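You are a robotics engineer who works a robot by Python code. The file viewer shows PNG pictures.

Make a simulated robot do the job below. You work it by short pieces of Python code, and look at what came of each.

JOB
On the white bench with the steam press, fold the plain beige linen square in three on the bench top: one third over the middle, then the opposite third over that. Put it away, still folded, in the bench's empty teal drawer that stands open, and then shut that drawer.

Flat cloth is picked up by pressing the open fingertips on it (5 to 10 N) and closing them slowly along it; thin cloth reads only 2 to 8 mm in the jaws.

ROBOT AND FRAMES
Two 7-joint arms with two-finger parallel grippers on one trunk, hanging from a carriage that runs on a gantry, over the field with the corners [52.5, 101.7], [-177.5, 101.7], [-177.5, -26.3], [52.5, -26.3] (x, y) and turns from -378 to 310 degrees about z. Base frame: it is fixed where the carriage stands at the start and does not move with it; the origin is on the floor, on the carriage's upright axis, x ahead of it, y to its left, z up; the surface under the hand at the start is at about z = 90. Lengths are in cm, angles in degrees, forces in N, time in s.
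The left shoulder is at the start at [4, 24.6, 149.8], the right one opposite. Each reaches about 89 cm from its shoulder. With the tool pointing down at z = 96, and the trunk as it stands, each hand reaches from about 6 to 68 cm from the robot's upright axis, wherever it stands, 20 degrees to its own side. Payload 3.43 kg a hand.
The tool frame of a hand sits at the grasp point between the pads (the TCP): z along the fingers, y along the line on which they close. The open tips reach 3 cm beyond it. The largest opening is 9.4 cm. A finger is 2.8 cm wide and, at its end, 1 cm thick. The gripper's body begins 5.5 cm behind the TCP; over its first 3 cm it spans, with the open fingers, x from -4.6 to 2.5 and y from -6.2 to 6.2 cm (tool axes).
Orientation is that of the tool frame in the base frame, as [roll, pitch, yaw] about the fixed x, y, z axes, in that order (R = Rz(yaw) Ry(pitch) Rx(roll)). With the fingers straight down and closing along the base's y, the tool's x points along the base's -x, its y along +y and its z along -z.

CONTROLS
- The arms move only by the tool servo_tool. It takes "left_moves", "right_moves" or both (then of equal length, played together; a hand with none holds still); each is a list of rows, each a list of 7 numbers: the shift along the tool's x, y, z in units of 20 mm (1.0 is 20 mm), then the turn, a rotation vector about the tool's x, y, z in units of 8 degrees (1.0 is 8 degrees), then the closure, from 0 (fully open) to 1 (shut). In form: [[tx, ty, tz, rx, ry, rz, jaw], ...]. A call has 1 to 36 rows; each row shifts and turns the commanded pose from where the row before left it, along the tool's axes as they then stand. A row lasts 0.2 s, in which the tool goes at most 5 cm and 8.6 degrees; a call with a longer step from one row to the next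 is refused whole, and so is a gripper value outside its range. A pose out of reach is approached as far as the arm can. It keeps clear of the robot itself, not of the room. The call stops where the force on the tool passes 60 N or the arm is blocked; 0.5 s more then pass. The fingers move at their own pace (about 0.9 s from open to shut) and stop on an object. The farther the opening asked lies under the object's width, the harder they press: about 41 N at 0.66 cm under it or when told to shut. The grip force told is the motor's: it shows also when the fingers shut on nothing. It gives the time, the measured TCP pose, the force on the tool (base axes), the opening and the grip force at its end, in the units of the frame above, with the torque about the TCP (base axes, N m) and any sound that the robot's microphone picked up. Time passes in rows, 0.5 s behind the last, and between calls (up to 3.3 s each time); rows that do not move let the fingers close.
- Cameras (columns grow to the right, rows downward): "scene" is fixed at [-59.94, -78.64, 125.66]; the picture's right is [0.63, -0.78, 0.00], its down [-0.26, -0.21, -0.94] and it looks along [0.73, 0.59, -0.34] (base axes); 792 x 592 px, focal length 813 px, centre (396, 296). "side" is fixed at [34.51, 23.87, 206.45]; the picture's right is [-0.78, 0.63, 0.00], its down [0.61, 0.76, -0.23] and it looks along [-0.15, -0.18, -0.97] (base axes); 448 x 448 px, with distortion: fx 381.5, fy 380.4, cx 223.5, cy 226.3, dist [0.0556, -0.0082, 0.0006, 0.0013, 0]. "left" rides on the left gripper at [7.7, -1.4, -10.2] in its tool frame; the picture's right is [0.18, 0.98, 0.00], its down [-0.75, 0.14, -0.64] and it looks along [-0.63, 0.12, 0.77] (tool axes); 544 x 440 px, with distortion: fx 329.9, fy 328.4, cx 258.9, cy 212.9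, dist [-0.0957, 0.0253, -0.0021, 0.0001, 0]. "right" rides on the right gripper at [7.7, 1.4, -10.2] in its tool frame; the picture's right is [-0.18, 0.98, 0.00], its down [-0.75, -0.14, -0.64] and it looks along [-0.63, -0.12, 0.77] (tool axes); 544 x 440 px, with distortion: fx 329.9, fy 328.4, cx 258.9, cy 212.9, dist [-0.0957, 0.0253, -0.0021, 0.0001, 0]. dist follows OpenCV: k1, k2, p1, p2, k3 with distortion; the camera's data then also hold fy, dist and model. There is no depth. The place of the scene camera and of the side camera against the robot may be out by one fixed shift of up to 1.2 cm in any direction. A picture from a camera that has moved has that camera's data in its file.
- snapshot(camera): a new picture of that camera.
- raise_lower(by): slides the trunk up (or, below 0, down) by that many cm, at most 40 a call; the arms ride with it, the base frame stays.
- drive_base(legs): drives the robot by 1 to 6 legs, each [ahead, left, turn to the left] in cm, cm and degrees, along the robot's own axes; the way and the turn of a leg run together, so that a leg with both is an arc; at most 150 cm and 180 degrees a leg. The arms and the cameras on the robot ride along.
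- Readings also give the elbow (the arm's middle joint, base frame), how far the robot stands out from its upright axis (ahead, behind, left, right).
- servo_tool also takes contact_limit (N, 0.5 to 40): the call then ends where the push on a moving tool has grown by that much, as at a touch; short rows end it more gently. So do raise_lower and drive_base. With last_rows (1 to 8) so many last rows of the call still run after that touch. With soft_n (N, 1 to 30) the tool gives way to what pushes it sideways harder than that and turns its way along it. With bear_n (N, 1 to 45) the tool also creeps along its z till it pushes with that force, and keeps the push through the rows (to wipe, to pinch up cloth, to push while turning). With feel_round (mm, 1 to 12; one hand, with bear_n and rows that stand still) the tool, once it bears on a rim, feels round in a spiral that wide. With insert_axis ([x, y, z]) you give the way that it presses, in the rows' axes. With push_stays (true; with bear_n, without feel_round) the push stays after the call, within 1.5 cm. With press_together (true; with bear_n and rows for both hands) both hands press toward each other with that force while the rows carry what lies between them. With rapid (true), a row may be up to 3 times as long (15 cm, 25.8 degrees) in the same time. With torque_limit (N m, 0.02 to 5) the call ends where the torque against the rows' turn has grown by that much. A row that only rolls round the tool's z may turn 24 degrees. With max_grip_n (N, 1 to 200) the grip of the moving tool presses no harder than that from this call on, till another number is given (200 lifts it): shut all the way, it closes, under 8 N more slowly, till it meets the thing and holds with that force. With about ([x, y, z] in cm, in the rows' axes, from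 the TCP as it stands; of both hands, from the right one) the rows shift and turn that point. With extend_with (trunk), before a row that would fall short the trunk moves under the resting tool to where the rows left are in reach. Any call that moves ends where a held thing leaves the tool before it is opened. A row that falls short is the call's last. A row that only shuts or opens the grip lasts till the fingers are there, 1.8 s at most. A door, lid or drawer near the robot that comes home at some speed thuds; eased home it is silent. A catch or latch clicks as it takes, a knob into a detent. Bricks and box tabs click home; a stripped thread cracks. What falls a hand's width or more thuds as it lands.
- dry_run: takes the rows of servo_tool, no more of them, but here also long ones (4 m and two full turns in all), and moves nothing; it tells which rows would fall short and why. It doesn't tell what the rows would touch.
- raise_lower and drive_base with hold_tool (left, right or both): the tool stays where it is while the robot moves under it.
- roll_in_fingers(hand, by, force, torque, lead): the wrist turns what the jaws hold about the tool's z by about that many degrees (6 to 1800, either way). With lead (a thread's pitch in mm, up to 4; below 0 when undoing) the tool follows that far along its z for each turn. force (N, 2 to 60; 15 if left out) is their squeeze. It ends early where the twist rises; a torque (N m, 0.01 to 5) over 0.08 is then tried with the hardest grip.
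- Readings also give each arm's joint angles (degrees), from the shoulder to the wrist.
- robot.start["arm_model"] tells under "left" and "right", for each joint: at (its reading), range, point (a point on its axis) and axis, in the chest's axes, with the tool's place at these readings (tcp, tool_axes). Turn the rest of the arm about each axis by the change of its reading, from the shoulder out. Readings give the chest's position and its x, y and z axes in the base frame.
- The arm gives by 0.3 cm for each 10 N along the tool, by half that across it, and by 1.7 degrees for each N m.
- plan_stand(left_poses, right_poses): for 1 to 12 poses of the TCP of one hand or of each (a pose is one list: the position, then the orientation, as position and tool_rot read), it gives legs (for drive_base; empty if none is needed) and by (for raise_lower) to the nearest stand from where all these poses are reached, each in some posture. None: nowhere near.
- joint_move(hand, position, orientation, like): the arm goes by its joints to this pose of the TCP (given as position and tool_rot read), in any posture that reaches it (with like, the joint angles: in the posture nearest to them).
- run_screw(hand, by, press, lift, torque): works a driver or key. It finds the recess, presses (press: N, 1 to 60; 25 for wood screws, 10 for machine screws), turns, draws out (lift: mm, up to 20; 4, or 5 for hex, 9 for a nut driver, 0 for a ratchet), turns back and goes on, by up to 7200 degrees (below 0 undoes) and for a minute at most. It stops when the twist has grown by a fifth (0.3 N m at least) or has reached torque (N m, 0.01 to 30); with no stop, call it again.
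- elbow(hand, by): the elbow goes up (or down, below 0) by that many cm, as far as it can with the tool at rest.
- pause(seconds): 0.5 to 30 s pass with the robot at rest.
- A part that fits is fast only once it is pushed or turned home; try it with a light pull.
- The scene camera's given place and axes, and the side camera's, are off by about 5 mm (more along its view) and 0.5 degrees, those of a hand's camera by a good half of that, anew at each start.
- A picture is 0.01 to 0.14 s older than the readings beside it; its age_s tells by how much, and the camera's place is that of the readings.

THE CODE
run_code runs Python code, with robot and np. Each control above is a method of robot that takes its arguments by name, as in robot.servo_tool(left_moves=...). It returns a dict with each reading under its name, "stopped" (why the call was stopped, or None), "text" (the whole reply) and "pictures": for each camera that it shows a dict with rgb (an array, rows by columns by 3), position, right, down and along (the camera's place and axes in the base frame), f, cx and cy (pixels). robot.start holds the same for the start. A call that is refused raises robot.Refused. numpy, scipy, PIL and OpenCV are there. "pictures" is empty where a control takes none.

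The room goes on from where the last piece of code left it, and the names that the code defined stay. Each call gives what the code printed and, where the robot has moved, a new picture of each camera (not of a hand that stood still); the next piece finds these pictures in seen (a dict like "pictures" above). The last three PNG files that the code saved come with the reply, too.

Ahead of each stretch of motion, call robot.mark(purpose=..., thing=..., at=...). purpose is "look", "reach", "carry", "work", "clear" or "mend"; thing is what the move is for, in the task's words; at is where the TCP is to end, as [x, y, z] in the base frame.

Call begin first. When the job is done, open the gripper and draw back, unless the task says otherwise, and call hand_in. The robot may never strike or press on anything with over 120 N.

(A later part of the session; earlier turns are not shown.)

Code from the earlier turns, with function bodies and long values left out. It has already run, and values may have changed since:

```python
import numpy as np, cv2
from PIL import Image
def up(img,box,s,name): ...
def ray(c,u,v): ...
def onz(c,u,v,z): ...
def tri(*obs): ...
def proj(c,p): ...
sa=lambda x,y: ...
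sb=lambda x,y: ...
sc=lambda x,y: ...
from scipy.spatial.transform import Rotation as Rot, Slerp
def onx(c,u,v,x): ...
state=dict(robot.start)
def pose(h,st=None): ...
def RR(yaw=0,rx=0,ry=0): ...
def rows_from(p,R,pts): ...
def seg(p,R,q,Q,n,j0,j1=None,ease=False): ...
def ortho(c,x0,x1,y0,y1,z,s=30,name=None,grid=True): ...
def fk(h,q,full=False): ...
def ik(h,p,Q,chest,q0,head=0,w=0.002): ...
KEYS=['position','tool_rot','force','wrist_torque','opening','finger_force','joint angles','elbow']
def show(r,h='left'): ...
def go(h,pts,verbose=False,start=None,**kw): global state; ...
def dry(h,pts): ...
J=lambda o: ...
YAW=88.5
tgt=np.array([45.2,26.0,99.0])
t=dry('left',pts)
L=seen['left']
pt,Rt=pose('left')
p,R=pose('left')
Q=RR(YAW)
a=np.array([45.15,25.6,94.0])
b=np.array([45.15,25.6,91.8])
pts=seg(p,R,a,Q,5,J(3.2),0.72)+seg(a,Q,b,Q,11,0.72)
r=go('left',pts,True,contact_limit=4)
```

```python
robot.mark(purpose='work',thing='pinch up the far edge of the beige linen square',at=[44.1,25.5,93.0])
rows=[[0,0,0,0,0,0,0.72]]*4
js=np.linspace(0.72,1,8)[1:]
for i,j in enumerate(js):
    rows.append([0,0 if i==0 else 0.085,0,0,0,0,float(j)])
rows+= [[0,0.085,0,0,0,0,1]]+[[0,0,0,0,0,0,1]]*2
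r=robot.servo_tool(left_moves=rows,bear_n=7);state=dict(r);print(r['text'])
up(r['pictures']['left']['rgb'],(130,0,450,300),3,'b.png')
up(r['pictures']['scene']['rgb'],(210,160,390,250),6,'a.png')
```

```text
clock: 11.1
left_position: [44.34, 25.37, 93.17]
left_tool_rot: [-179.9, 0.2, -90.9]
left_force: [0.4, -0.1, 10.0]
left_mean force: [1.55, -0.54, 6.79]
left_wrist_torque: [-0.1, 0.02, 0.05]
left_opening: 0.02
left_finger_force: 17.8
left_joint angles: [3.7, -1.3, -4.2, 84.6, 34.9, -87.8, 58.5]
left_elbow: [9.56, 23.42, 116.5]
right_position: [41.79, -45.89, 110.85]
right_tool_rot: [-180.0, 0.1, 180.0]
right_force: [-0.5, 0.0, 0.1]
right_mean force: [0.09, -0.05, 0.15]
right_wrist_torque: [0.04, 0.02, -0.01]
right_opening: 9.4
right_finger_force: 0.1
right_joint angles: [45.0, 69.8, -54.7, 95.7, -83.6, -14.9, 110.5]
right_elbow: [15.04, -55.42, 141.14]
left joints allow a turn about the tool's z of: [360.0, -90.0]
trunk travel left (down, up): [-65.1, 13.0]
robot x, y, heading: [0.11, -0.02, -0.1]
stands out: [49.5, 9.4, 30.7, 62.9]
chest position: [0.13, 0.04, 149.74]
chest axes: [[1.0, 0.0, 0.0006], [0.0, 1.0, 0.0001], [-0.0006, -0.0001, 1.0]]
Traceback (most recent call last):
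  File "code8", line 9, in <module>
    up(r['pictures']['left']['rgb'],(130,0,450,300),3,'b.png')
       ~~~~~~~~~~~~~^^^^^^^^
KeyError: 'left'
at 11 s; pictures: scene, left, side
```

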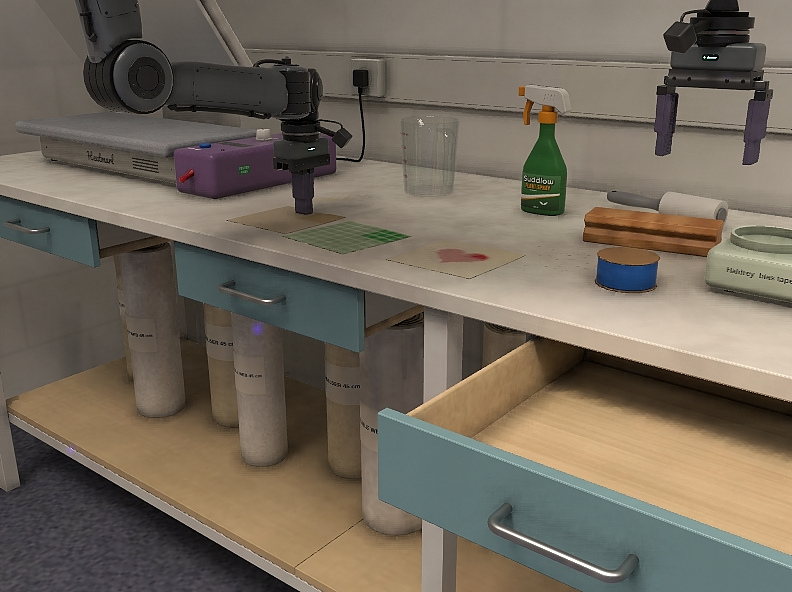

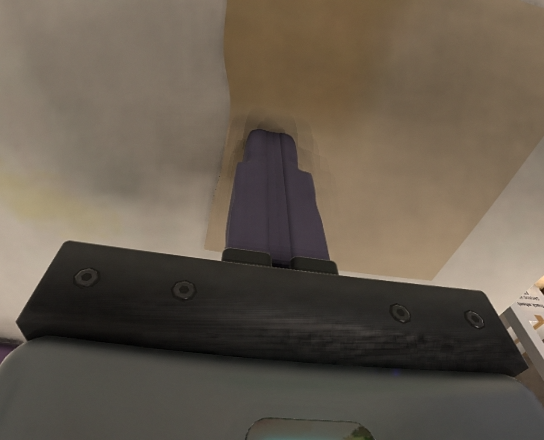

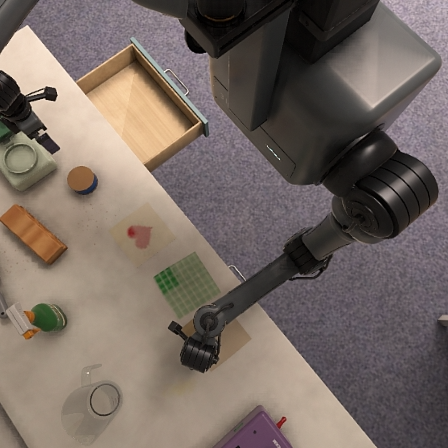

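```python
L=seen['left']
up(L['rgb'],(130,0,450,300),3,'b.png')
up(seen['scene']['rgb'],(210,160,390,250),6,'a.png')
ortho(L,28,52,16,38,90.1,40,'c.png');
```

```text
at 11 s; pictures: b.png, a.png, c.png
```

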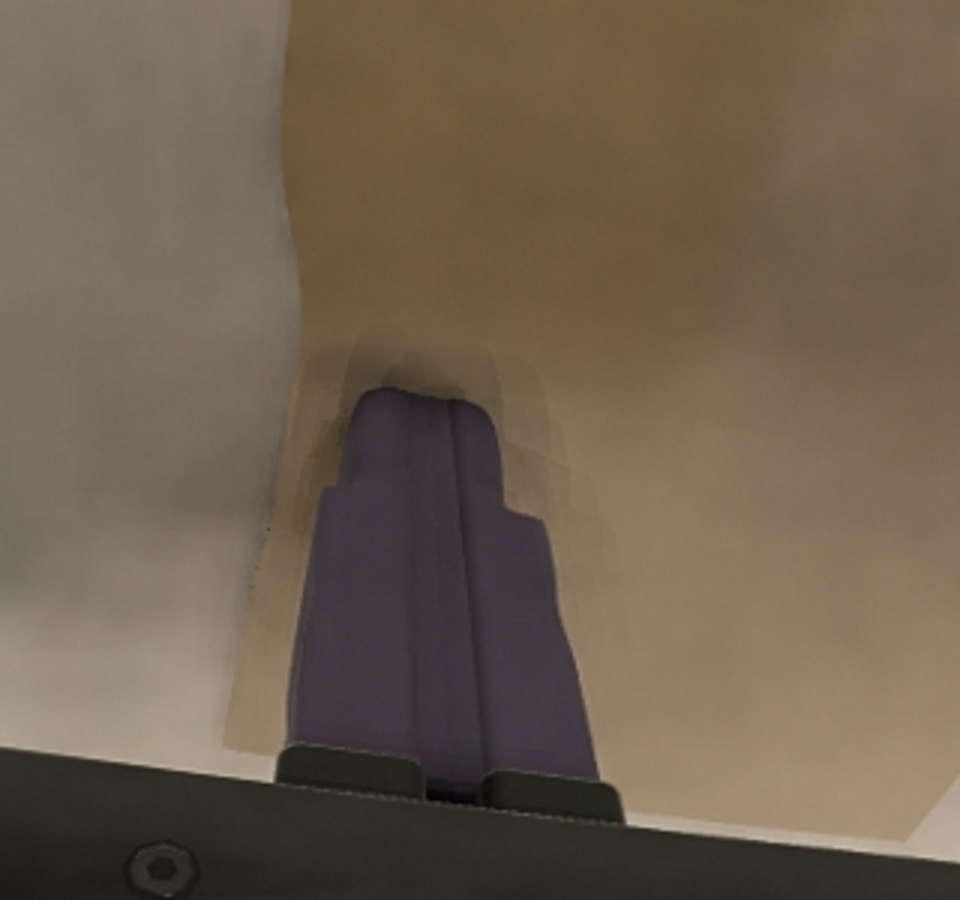

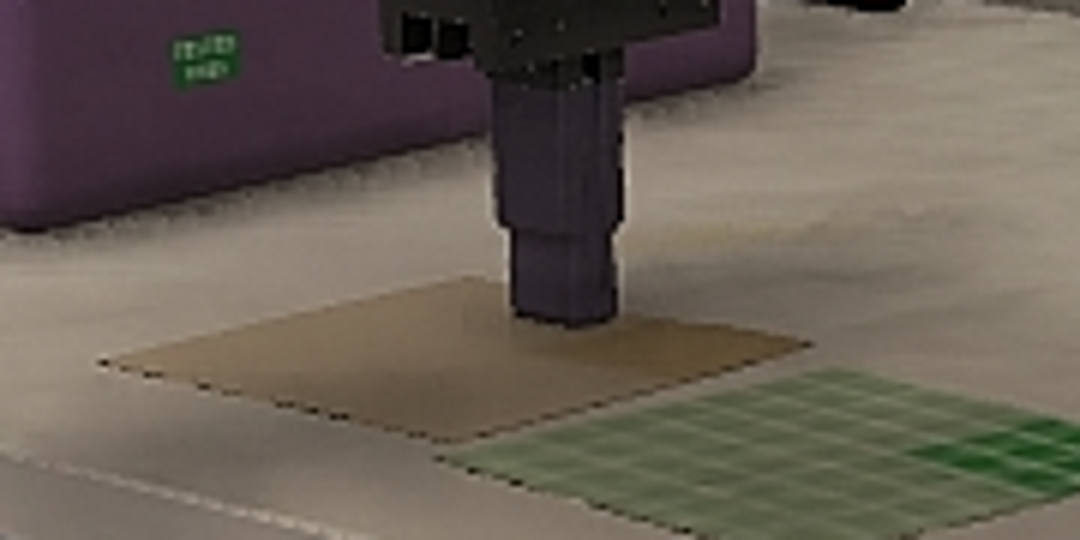

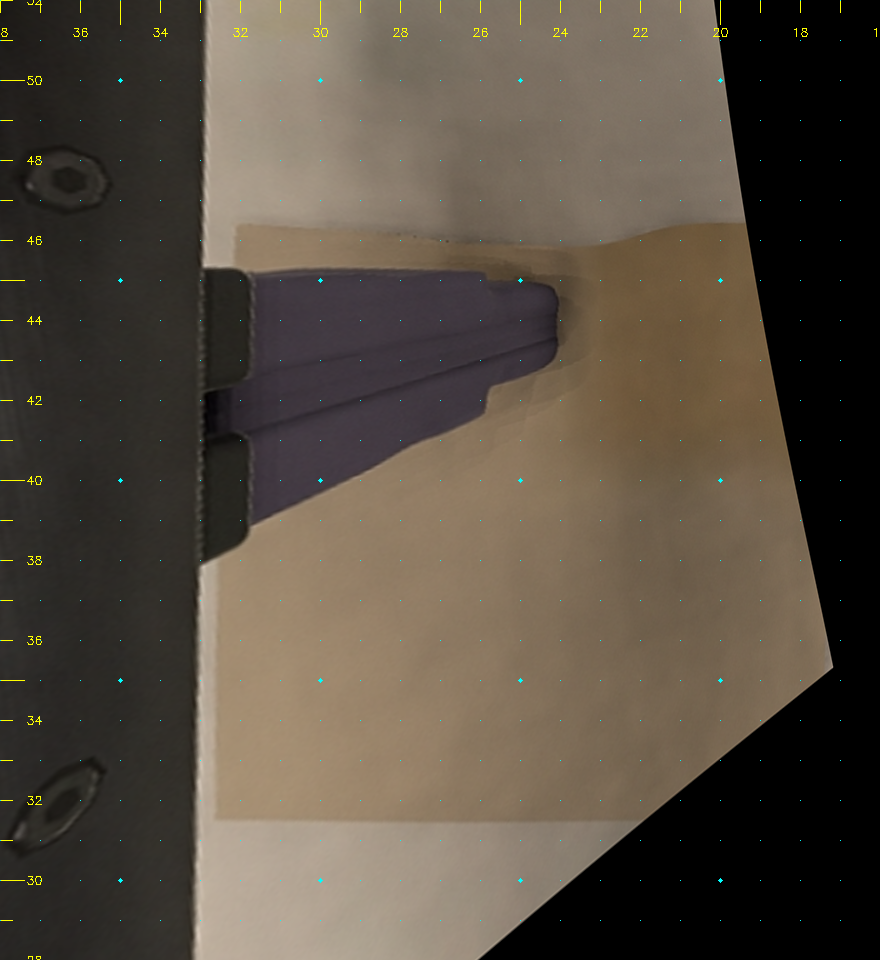

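```python
robot.mark(purpose='mend',thing='far edge of the beige linen square: pinch anew, wider',at=[44.7,25.2,93.1])
p,R=pose('left')
Q=RR(YAW)
pts=[(np.array([44.34,25.35,93.8]),Q,1.0),(np.array([44.5,25.3,94.3]),Q,0.8),(np.array([44.7,25.2,94.3]),Q,J(3.4)),(np.array([44.7,25.2,94.3]),Q,J(3.4))]
r=go('left',pts)
def snap(c): return robot.snapshot(camera=c)['pictures'][c]
L=snap('left')
up(L['rgb'],(130,0,450,300),3,'b.png')
ortho(L,28,52,16,38,90.1,40,'c.png');
```

```text
stopped: None | {'position': [44.37, 25.4, 93.91], 'tool_rot': [179.9, -0.2, -91.9], 'force': [-0.4, 0.6, 0.4], 'wrist_torque': [-0.02, 0.0, 0.02], 'opening': 3.43, 'finger_force': 0.0, 'joint angles': [4.0, -0.7, -4.8, 85.4, 34.8, -89.6, 58.1], 'elbow': [9.57, 24.01, 116.44]}
at 12 s; pictures: scene, left, side, b.png, c.png
```

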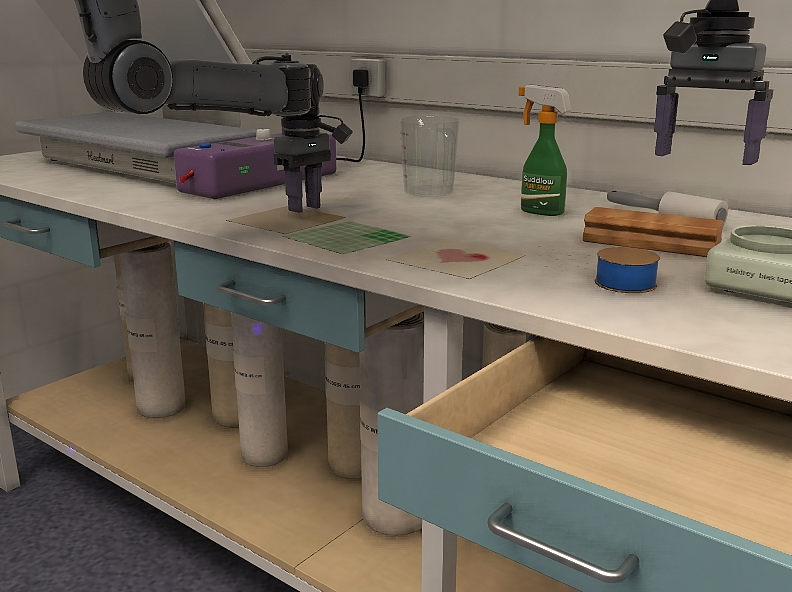

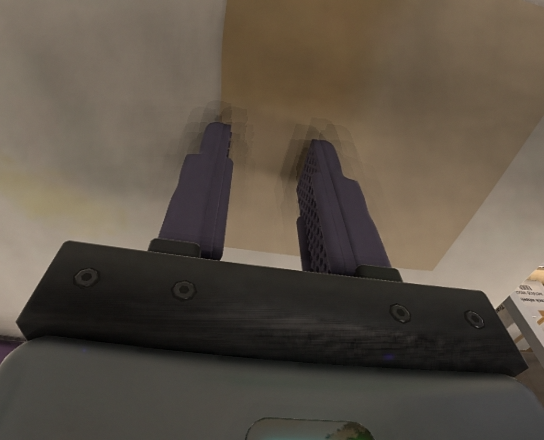

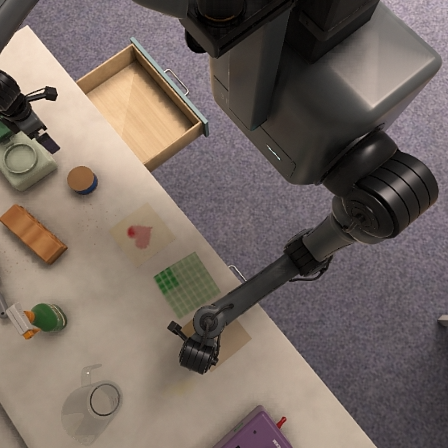

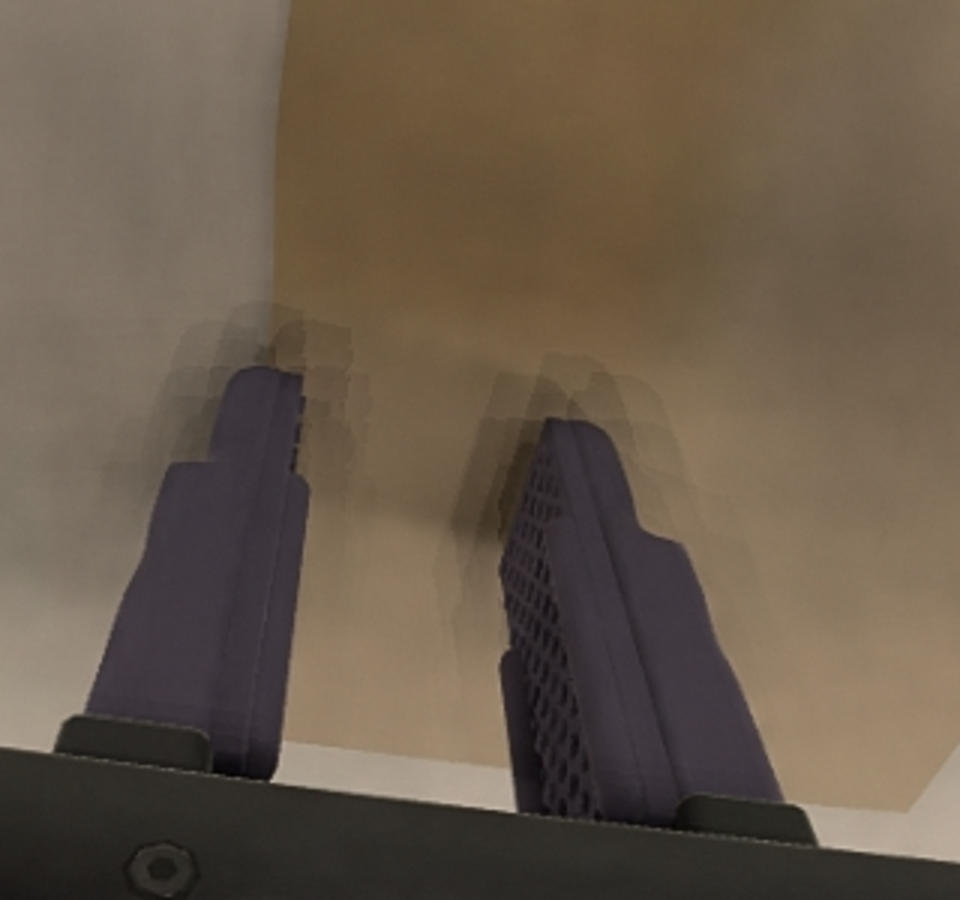

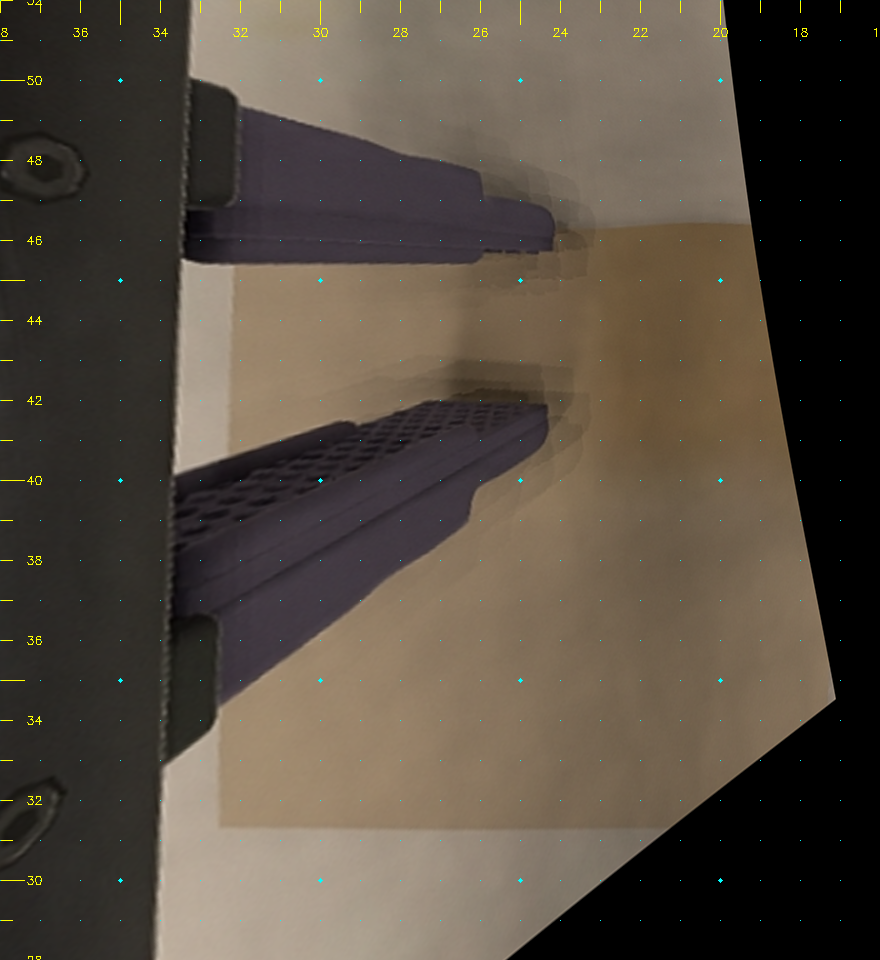

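```python
robot.mark(purpose='work',thing='pinch up the far edge of the beige linen square',at=[44.4,25.3,93.1])
j0=J(3.4)
rows=[[0,0,0,0,0,0,j0]]*7
for o in (3.05,2.7,2.35,2.0,2.0):
    rows.append([0,0,0,0,0,0,J(o)])
r=robot.servo_tool(left_moves=rows,bear_n=7,push_stays=True);state=dict(r);show(r)
L=snap('left');Sx=snap('scene')
up(L['rgb'],(130,0,450,300),3,'b.png')
up(Sx['rgb'],(210,160,390,250),6,'a.png')
```

```text
stopped: None | {'position': [44.43, 25.41, 93.23], 'tool_rot': [179.9, 0.1, -91.9], 'force': [0.1, 1.2, 4.8], 'wrist_torque': [0.01, 0.02, 0.02], 'opening': 2.25, 'finger_force': 0.0, 'joint angles': [4.3, -1.4, -4.0, 84.0, 34.5, -88.0, 57.8], 'elbow': [9.7, 23.7, 116.28]}
at 16 s; pictures: scene, left, side, b.png, a.png
```

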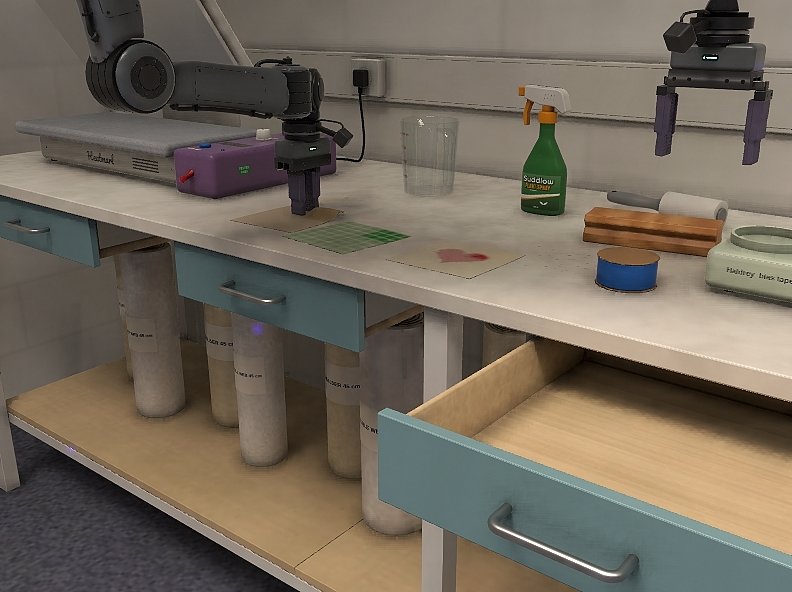

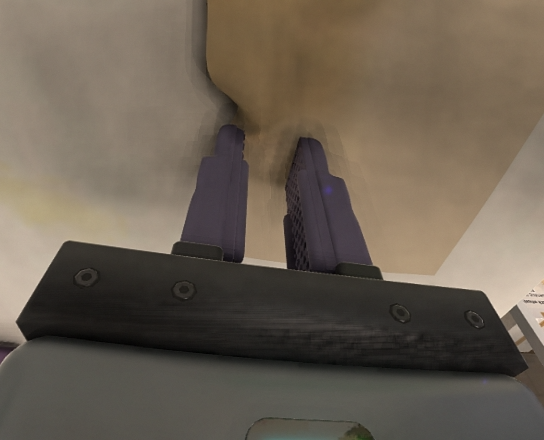

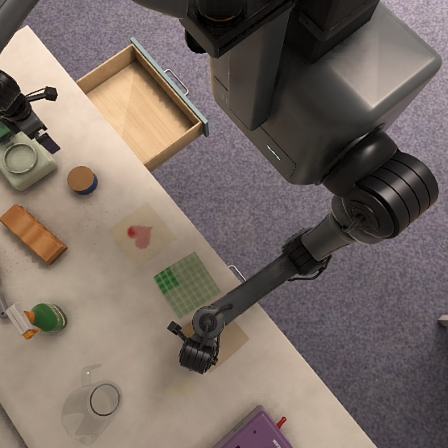

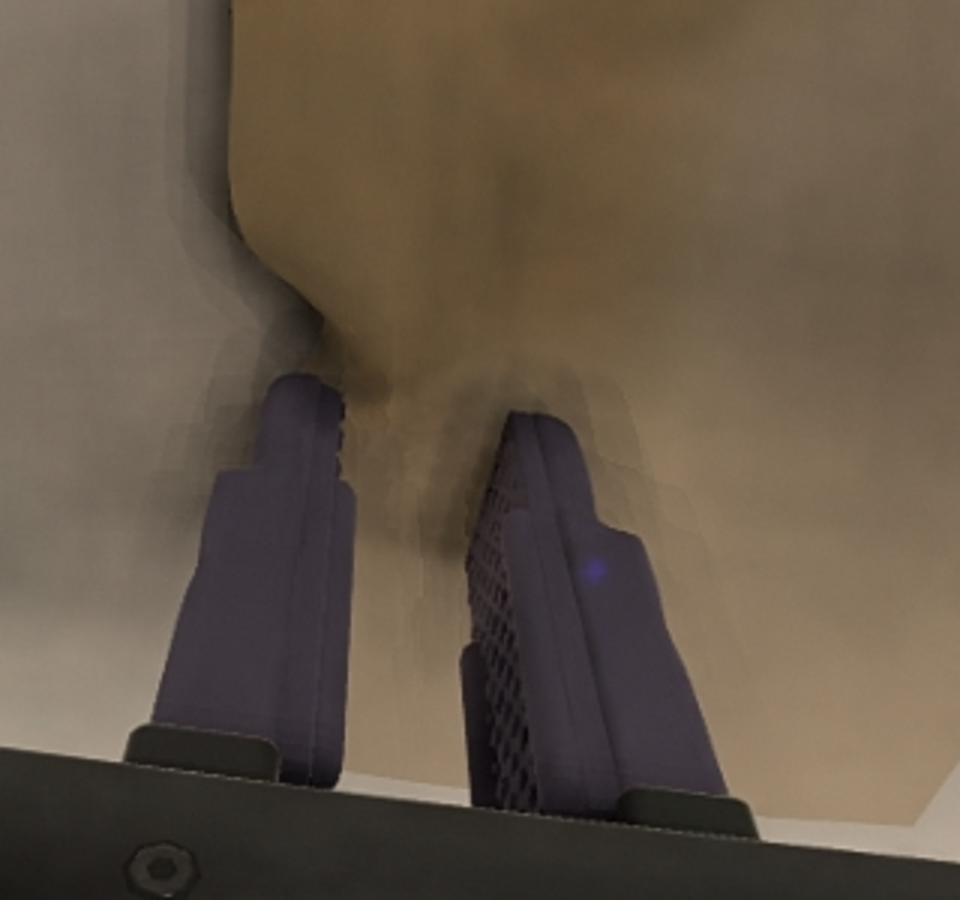

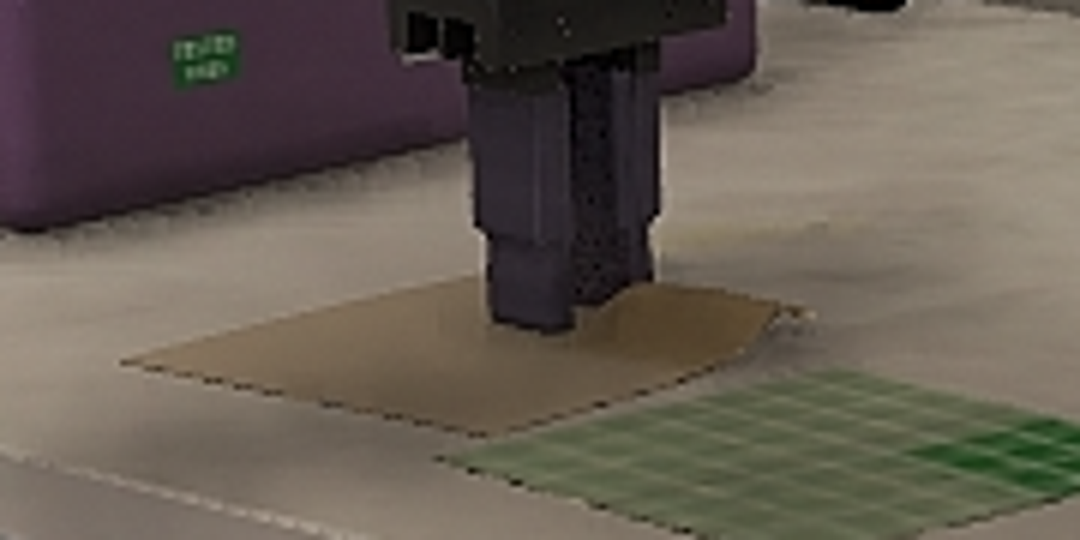

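```python
rows=[[0,0,0,0,0,0,J(o)] for o in (1.65,1.3,0.95,0.6,0.25,0,0,0)]
r=robot.servo_tool(left_moves=rows,bear_n=7);state=dict(r);show(r)
L=snap('left');Sx=snap('scene')
up(L['rgb'],(130,0,450,300),3,'b.png')
up(Sx['rgb'],(210,160,390,250),6,'a.png')
```

```text
stopped: None | {'position': [44.4, 25.42, 93.23], 'tool_rot': [179.9, -0.1, -92.0], 'force': [-1.7, 0.3, 7.9], 'wrist_torque': [0.0, 0.04, -0.01], 'opening': 0.19, 'finger_force': 11.9, 'joint angles': [4.3, -1.5, -3.9, 83.9, 34.4, -88.1, 57.6], 'elbow': [9.5, 23.66, 116.25]}
at 28 s; pictures: scene, left, side, b.png, a.png
```

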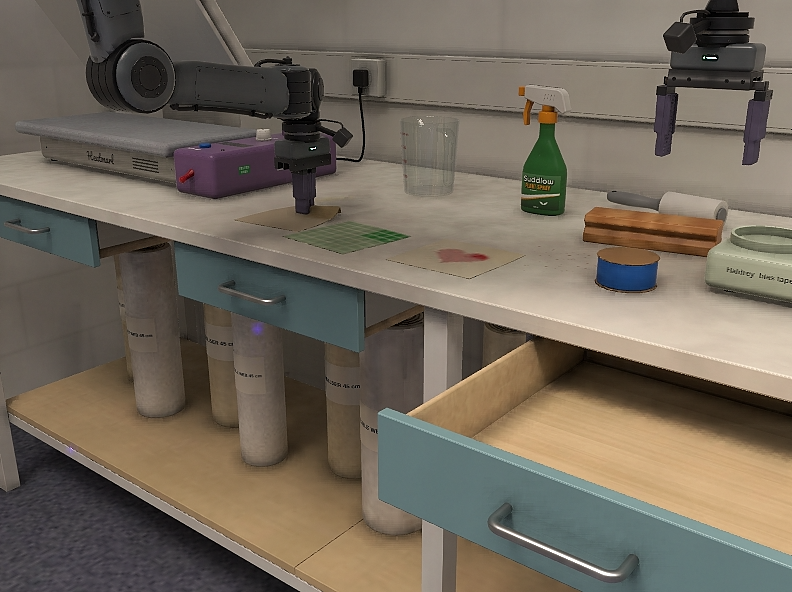

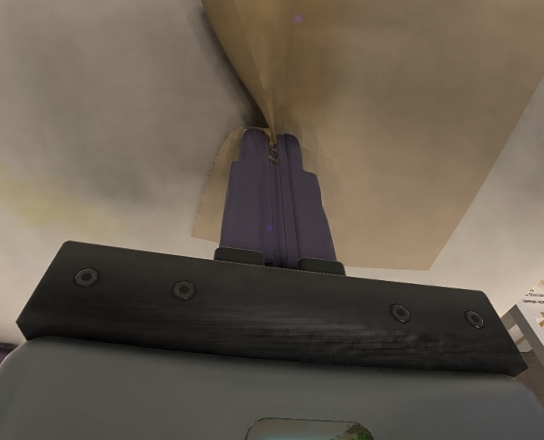

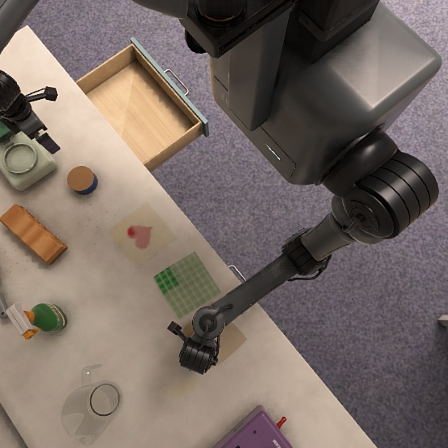

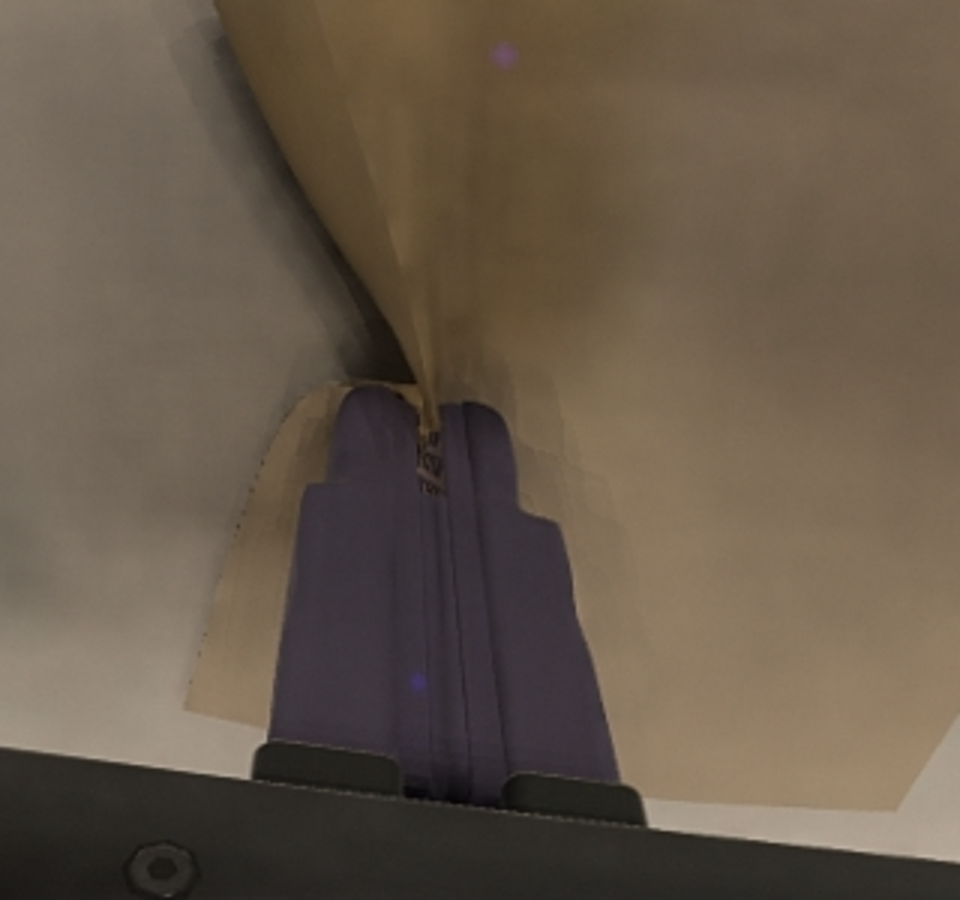

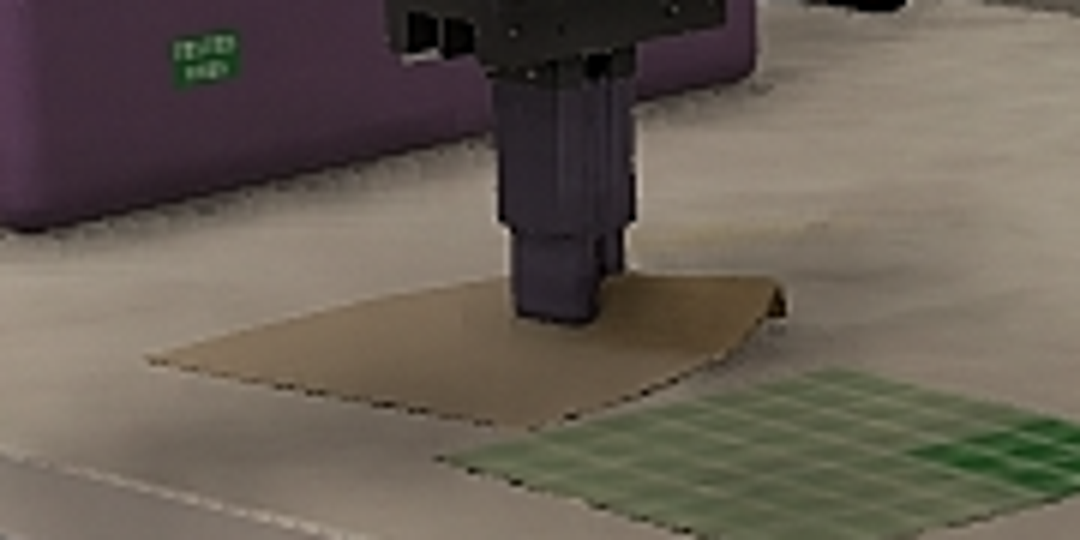

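```python
print([onz(L,*p,90.1) for p in [(429,269),(343,266),(543,88),(192,236)]])
def tip2tcp(tip,Q): return np.array(tip,float)-Q.apply([0,0,3.0])
def RT(t,yaw=None):  # lean: body toward +x for t>0
    yaw=YAW if yaw is None else yaw
    return Rot.from_euler('z',yaw-90,degrees=True)*RR(90,ry=t)
robot.mark(purpose='work',thing='fold the far third of the beige linen square over the middle',at=[39.0,25.4,93.5])
way=[((44.35,25.42,90.8),0),((44.1,25.42,91.5),-3),((43.7,25.42,92.1),-8),((43.2,25.43,92.6),-13),((42.7,25.44,92.9),-19),((42.2,25.45,93.1),-25),((41.8,25.46,93.1),-30)]
pts=[(tip2tcp(t,RT(a)),RT(a),1.0) for t,a in way]
r=go('left',pts)
def look():
    global L,Sx,Dx
    L=snap('left');Sx=snap('scene');Dx=snap('side')
    up(L['rgb'],(70,0,544,320),2,'b.png')
    up(Sx['rgb'],(210,160,390,250),6,'a.png')
    up(Dx['rgb'],(160,280,270,390),8,'c.png')
look()
```

```text
[array([32.72, 31.75, 90.1 ]), array([38.34, 32.17, 90.1 ]), array([33.23, 20.17, 90.1 ]), array([47.54, 30.93, 90.1 ])]
stopped: None | {'position': [40.37, 25.57, 95.55], 'tool_rot': [-150.0, 0.2, -91.1], 'force': [0.1, 0.1, 0.0], 'wrist_torque': [0.01, 0.01, -0.04], 'opening': 0.19, 'finger_force': 11.4, 'joint angles': [-20.5, -4.8, 5.5, 107.7, -3.0, -57.1, 84.3], 'elbow': [-4.94, 22.17, 117.26]}
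at 31 s; pictures: scene, left, side, b.png, a.png, c.png
```

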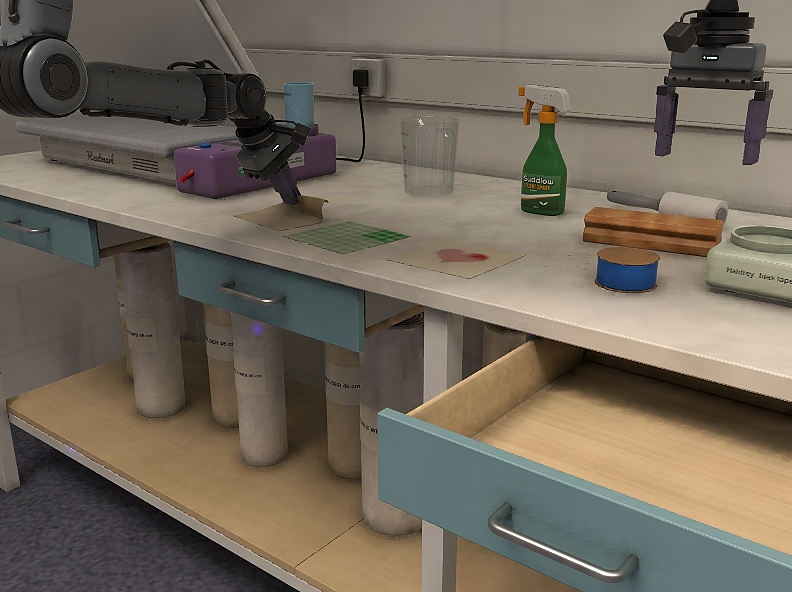

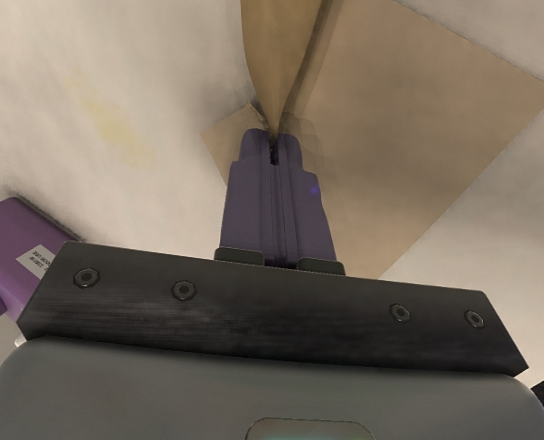

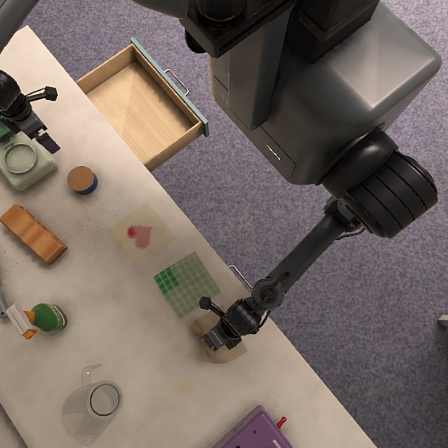

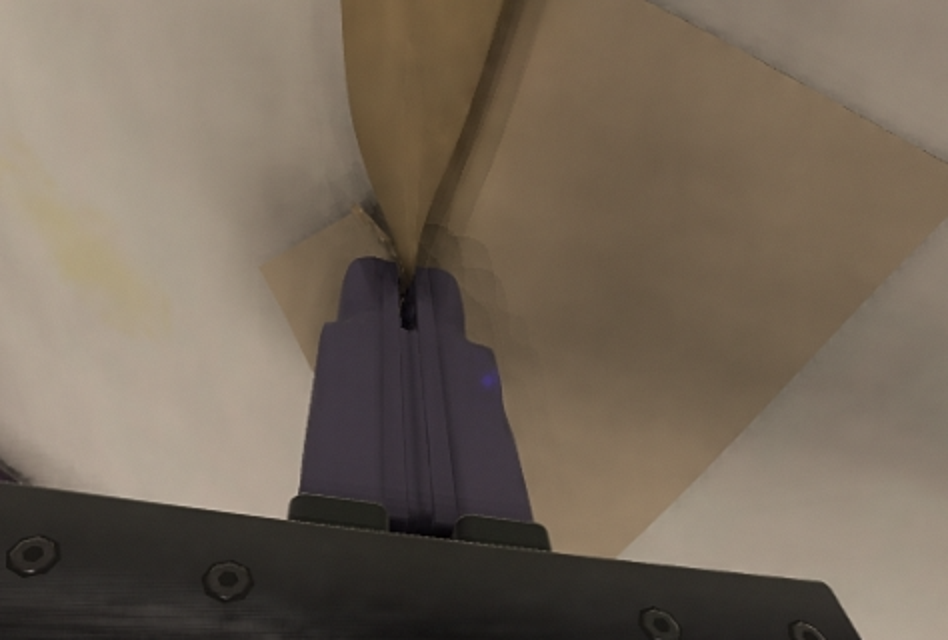

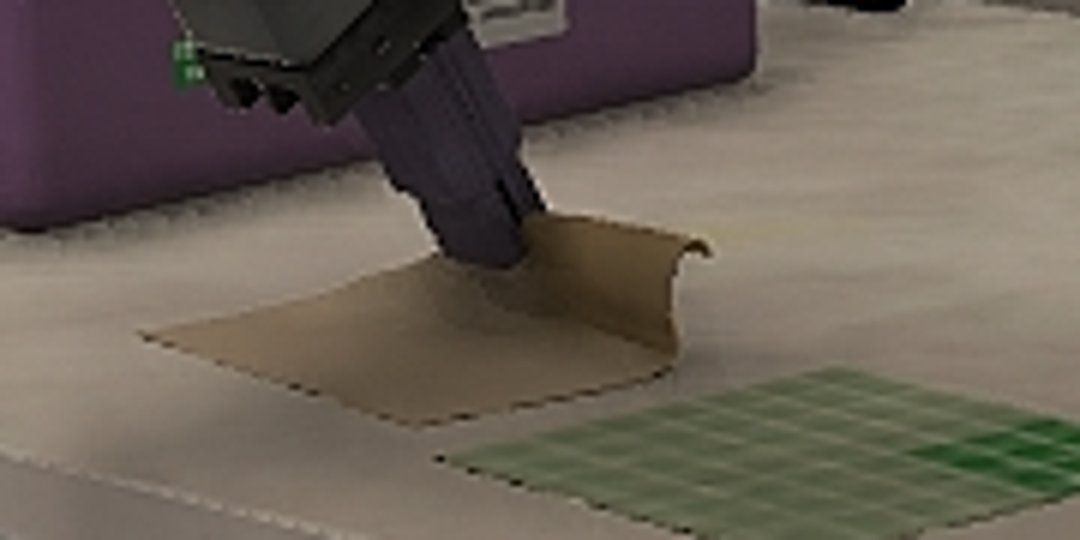

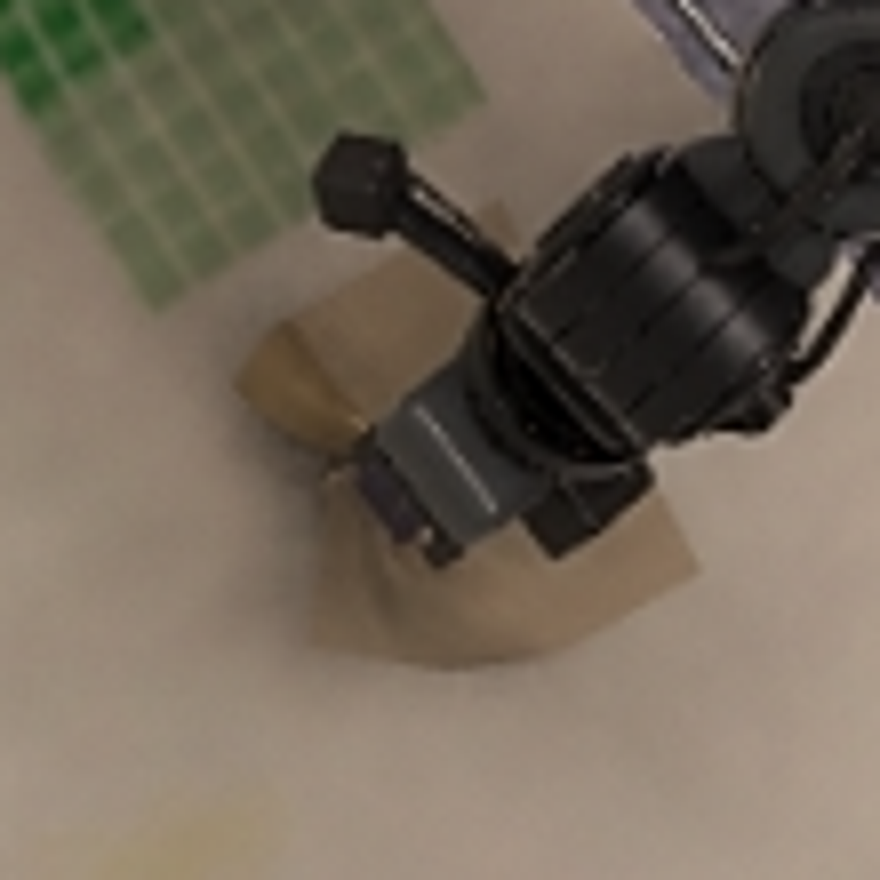

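```python
# register the fixed cameras to the hand camera's frame, by the cloth's first corners and the bench height 90.1
def fix(c,d):
    c=dict(c);c['position']=np.array(c['position'],float)+d;return c
dS=np.array([-0.05,-1.0,0.95]); dD=np.array([-0.1,-0.9,0.95])
def views(x0=26,x1=52,y0=12,y1=38,s=28,z=90.1):
    a=ortho(fix(Dx,dD),x0,x1,y0,y1,z,s);b=ortho(L,x0,x1,y0,y1,z,s)
    Image.fromarray(np.hstack([a,b])).save('c.png')
views()
ortho(fix(Sx,dS),26,52,12,38,90.1,28,'a.png');
```

```text
at 31 s; pictures: c.png, a.png
```

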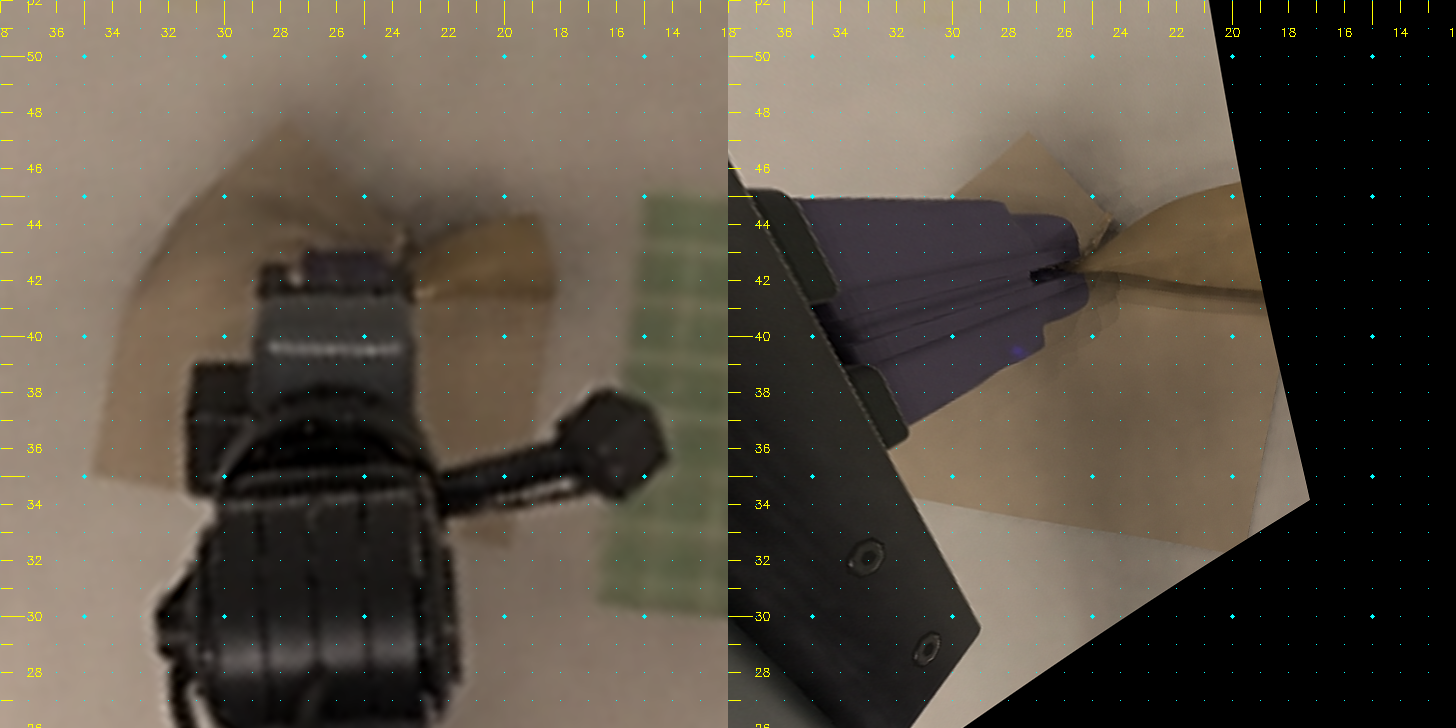

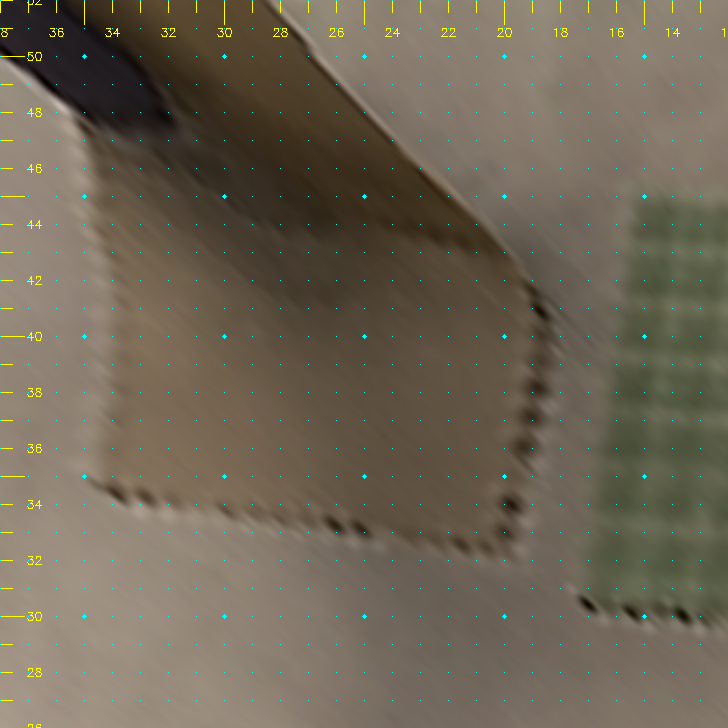

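```python
way=[((41.2,25.45,93.3),-35),((40.5,25.4,93.4),-41),((39.8,25.35,93.3),-47),((39.2,25.3,93.1),-52),((38.8,25.3,92.9),-55)]
pts=[(tip2tcp(t,RT(a)),RT(a),1.0) for t,a in way]
t=dry('left',pts)
if 'short' not in t:
    r=go('left',pts);look();views()
```

```text
every row is in reach
stopped: None | {'position': [36.33, 25.26, 94.35], 'tool_rot': [-125.0, 0.2, -91.5], 'force': [-0.2, -0.6, -0.7], 'wrist_torque': [0.0, 0.0, -0.01], 'opening': 0.19, 'finger_force': 11.9, 'joint angles': [-33.4, -6.5, 8.2, 105.0, -9.6, -16.6, 85.1], 'elbow': [-12.02, 21.03, 120.17]}
at 32 s; pictures: scene, left, side, b.png, a.png, c.png
```

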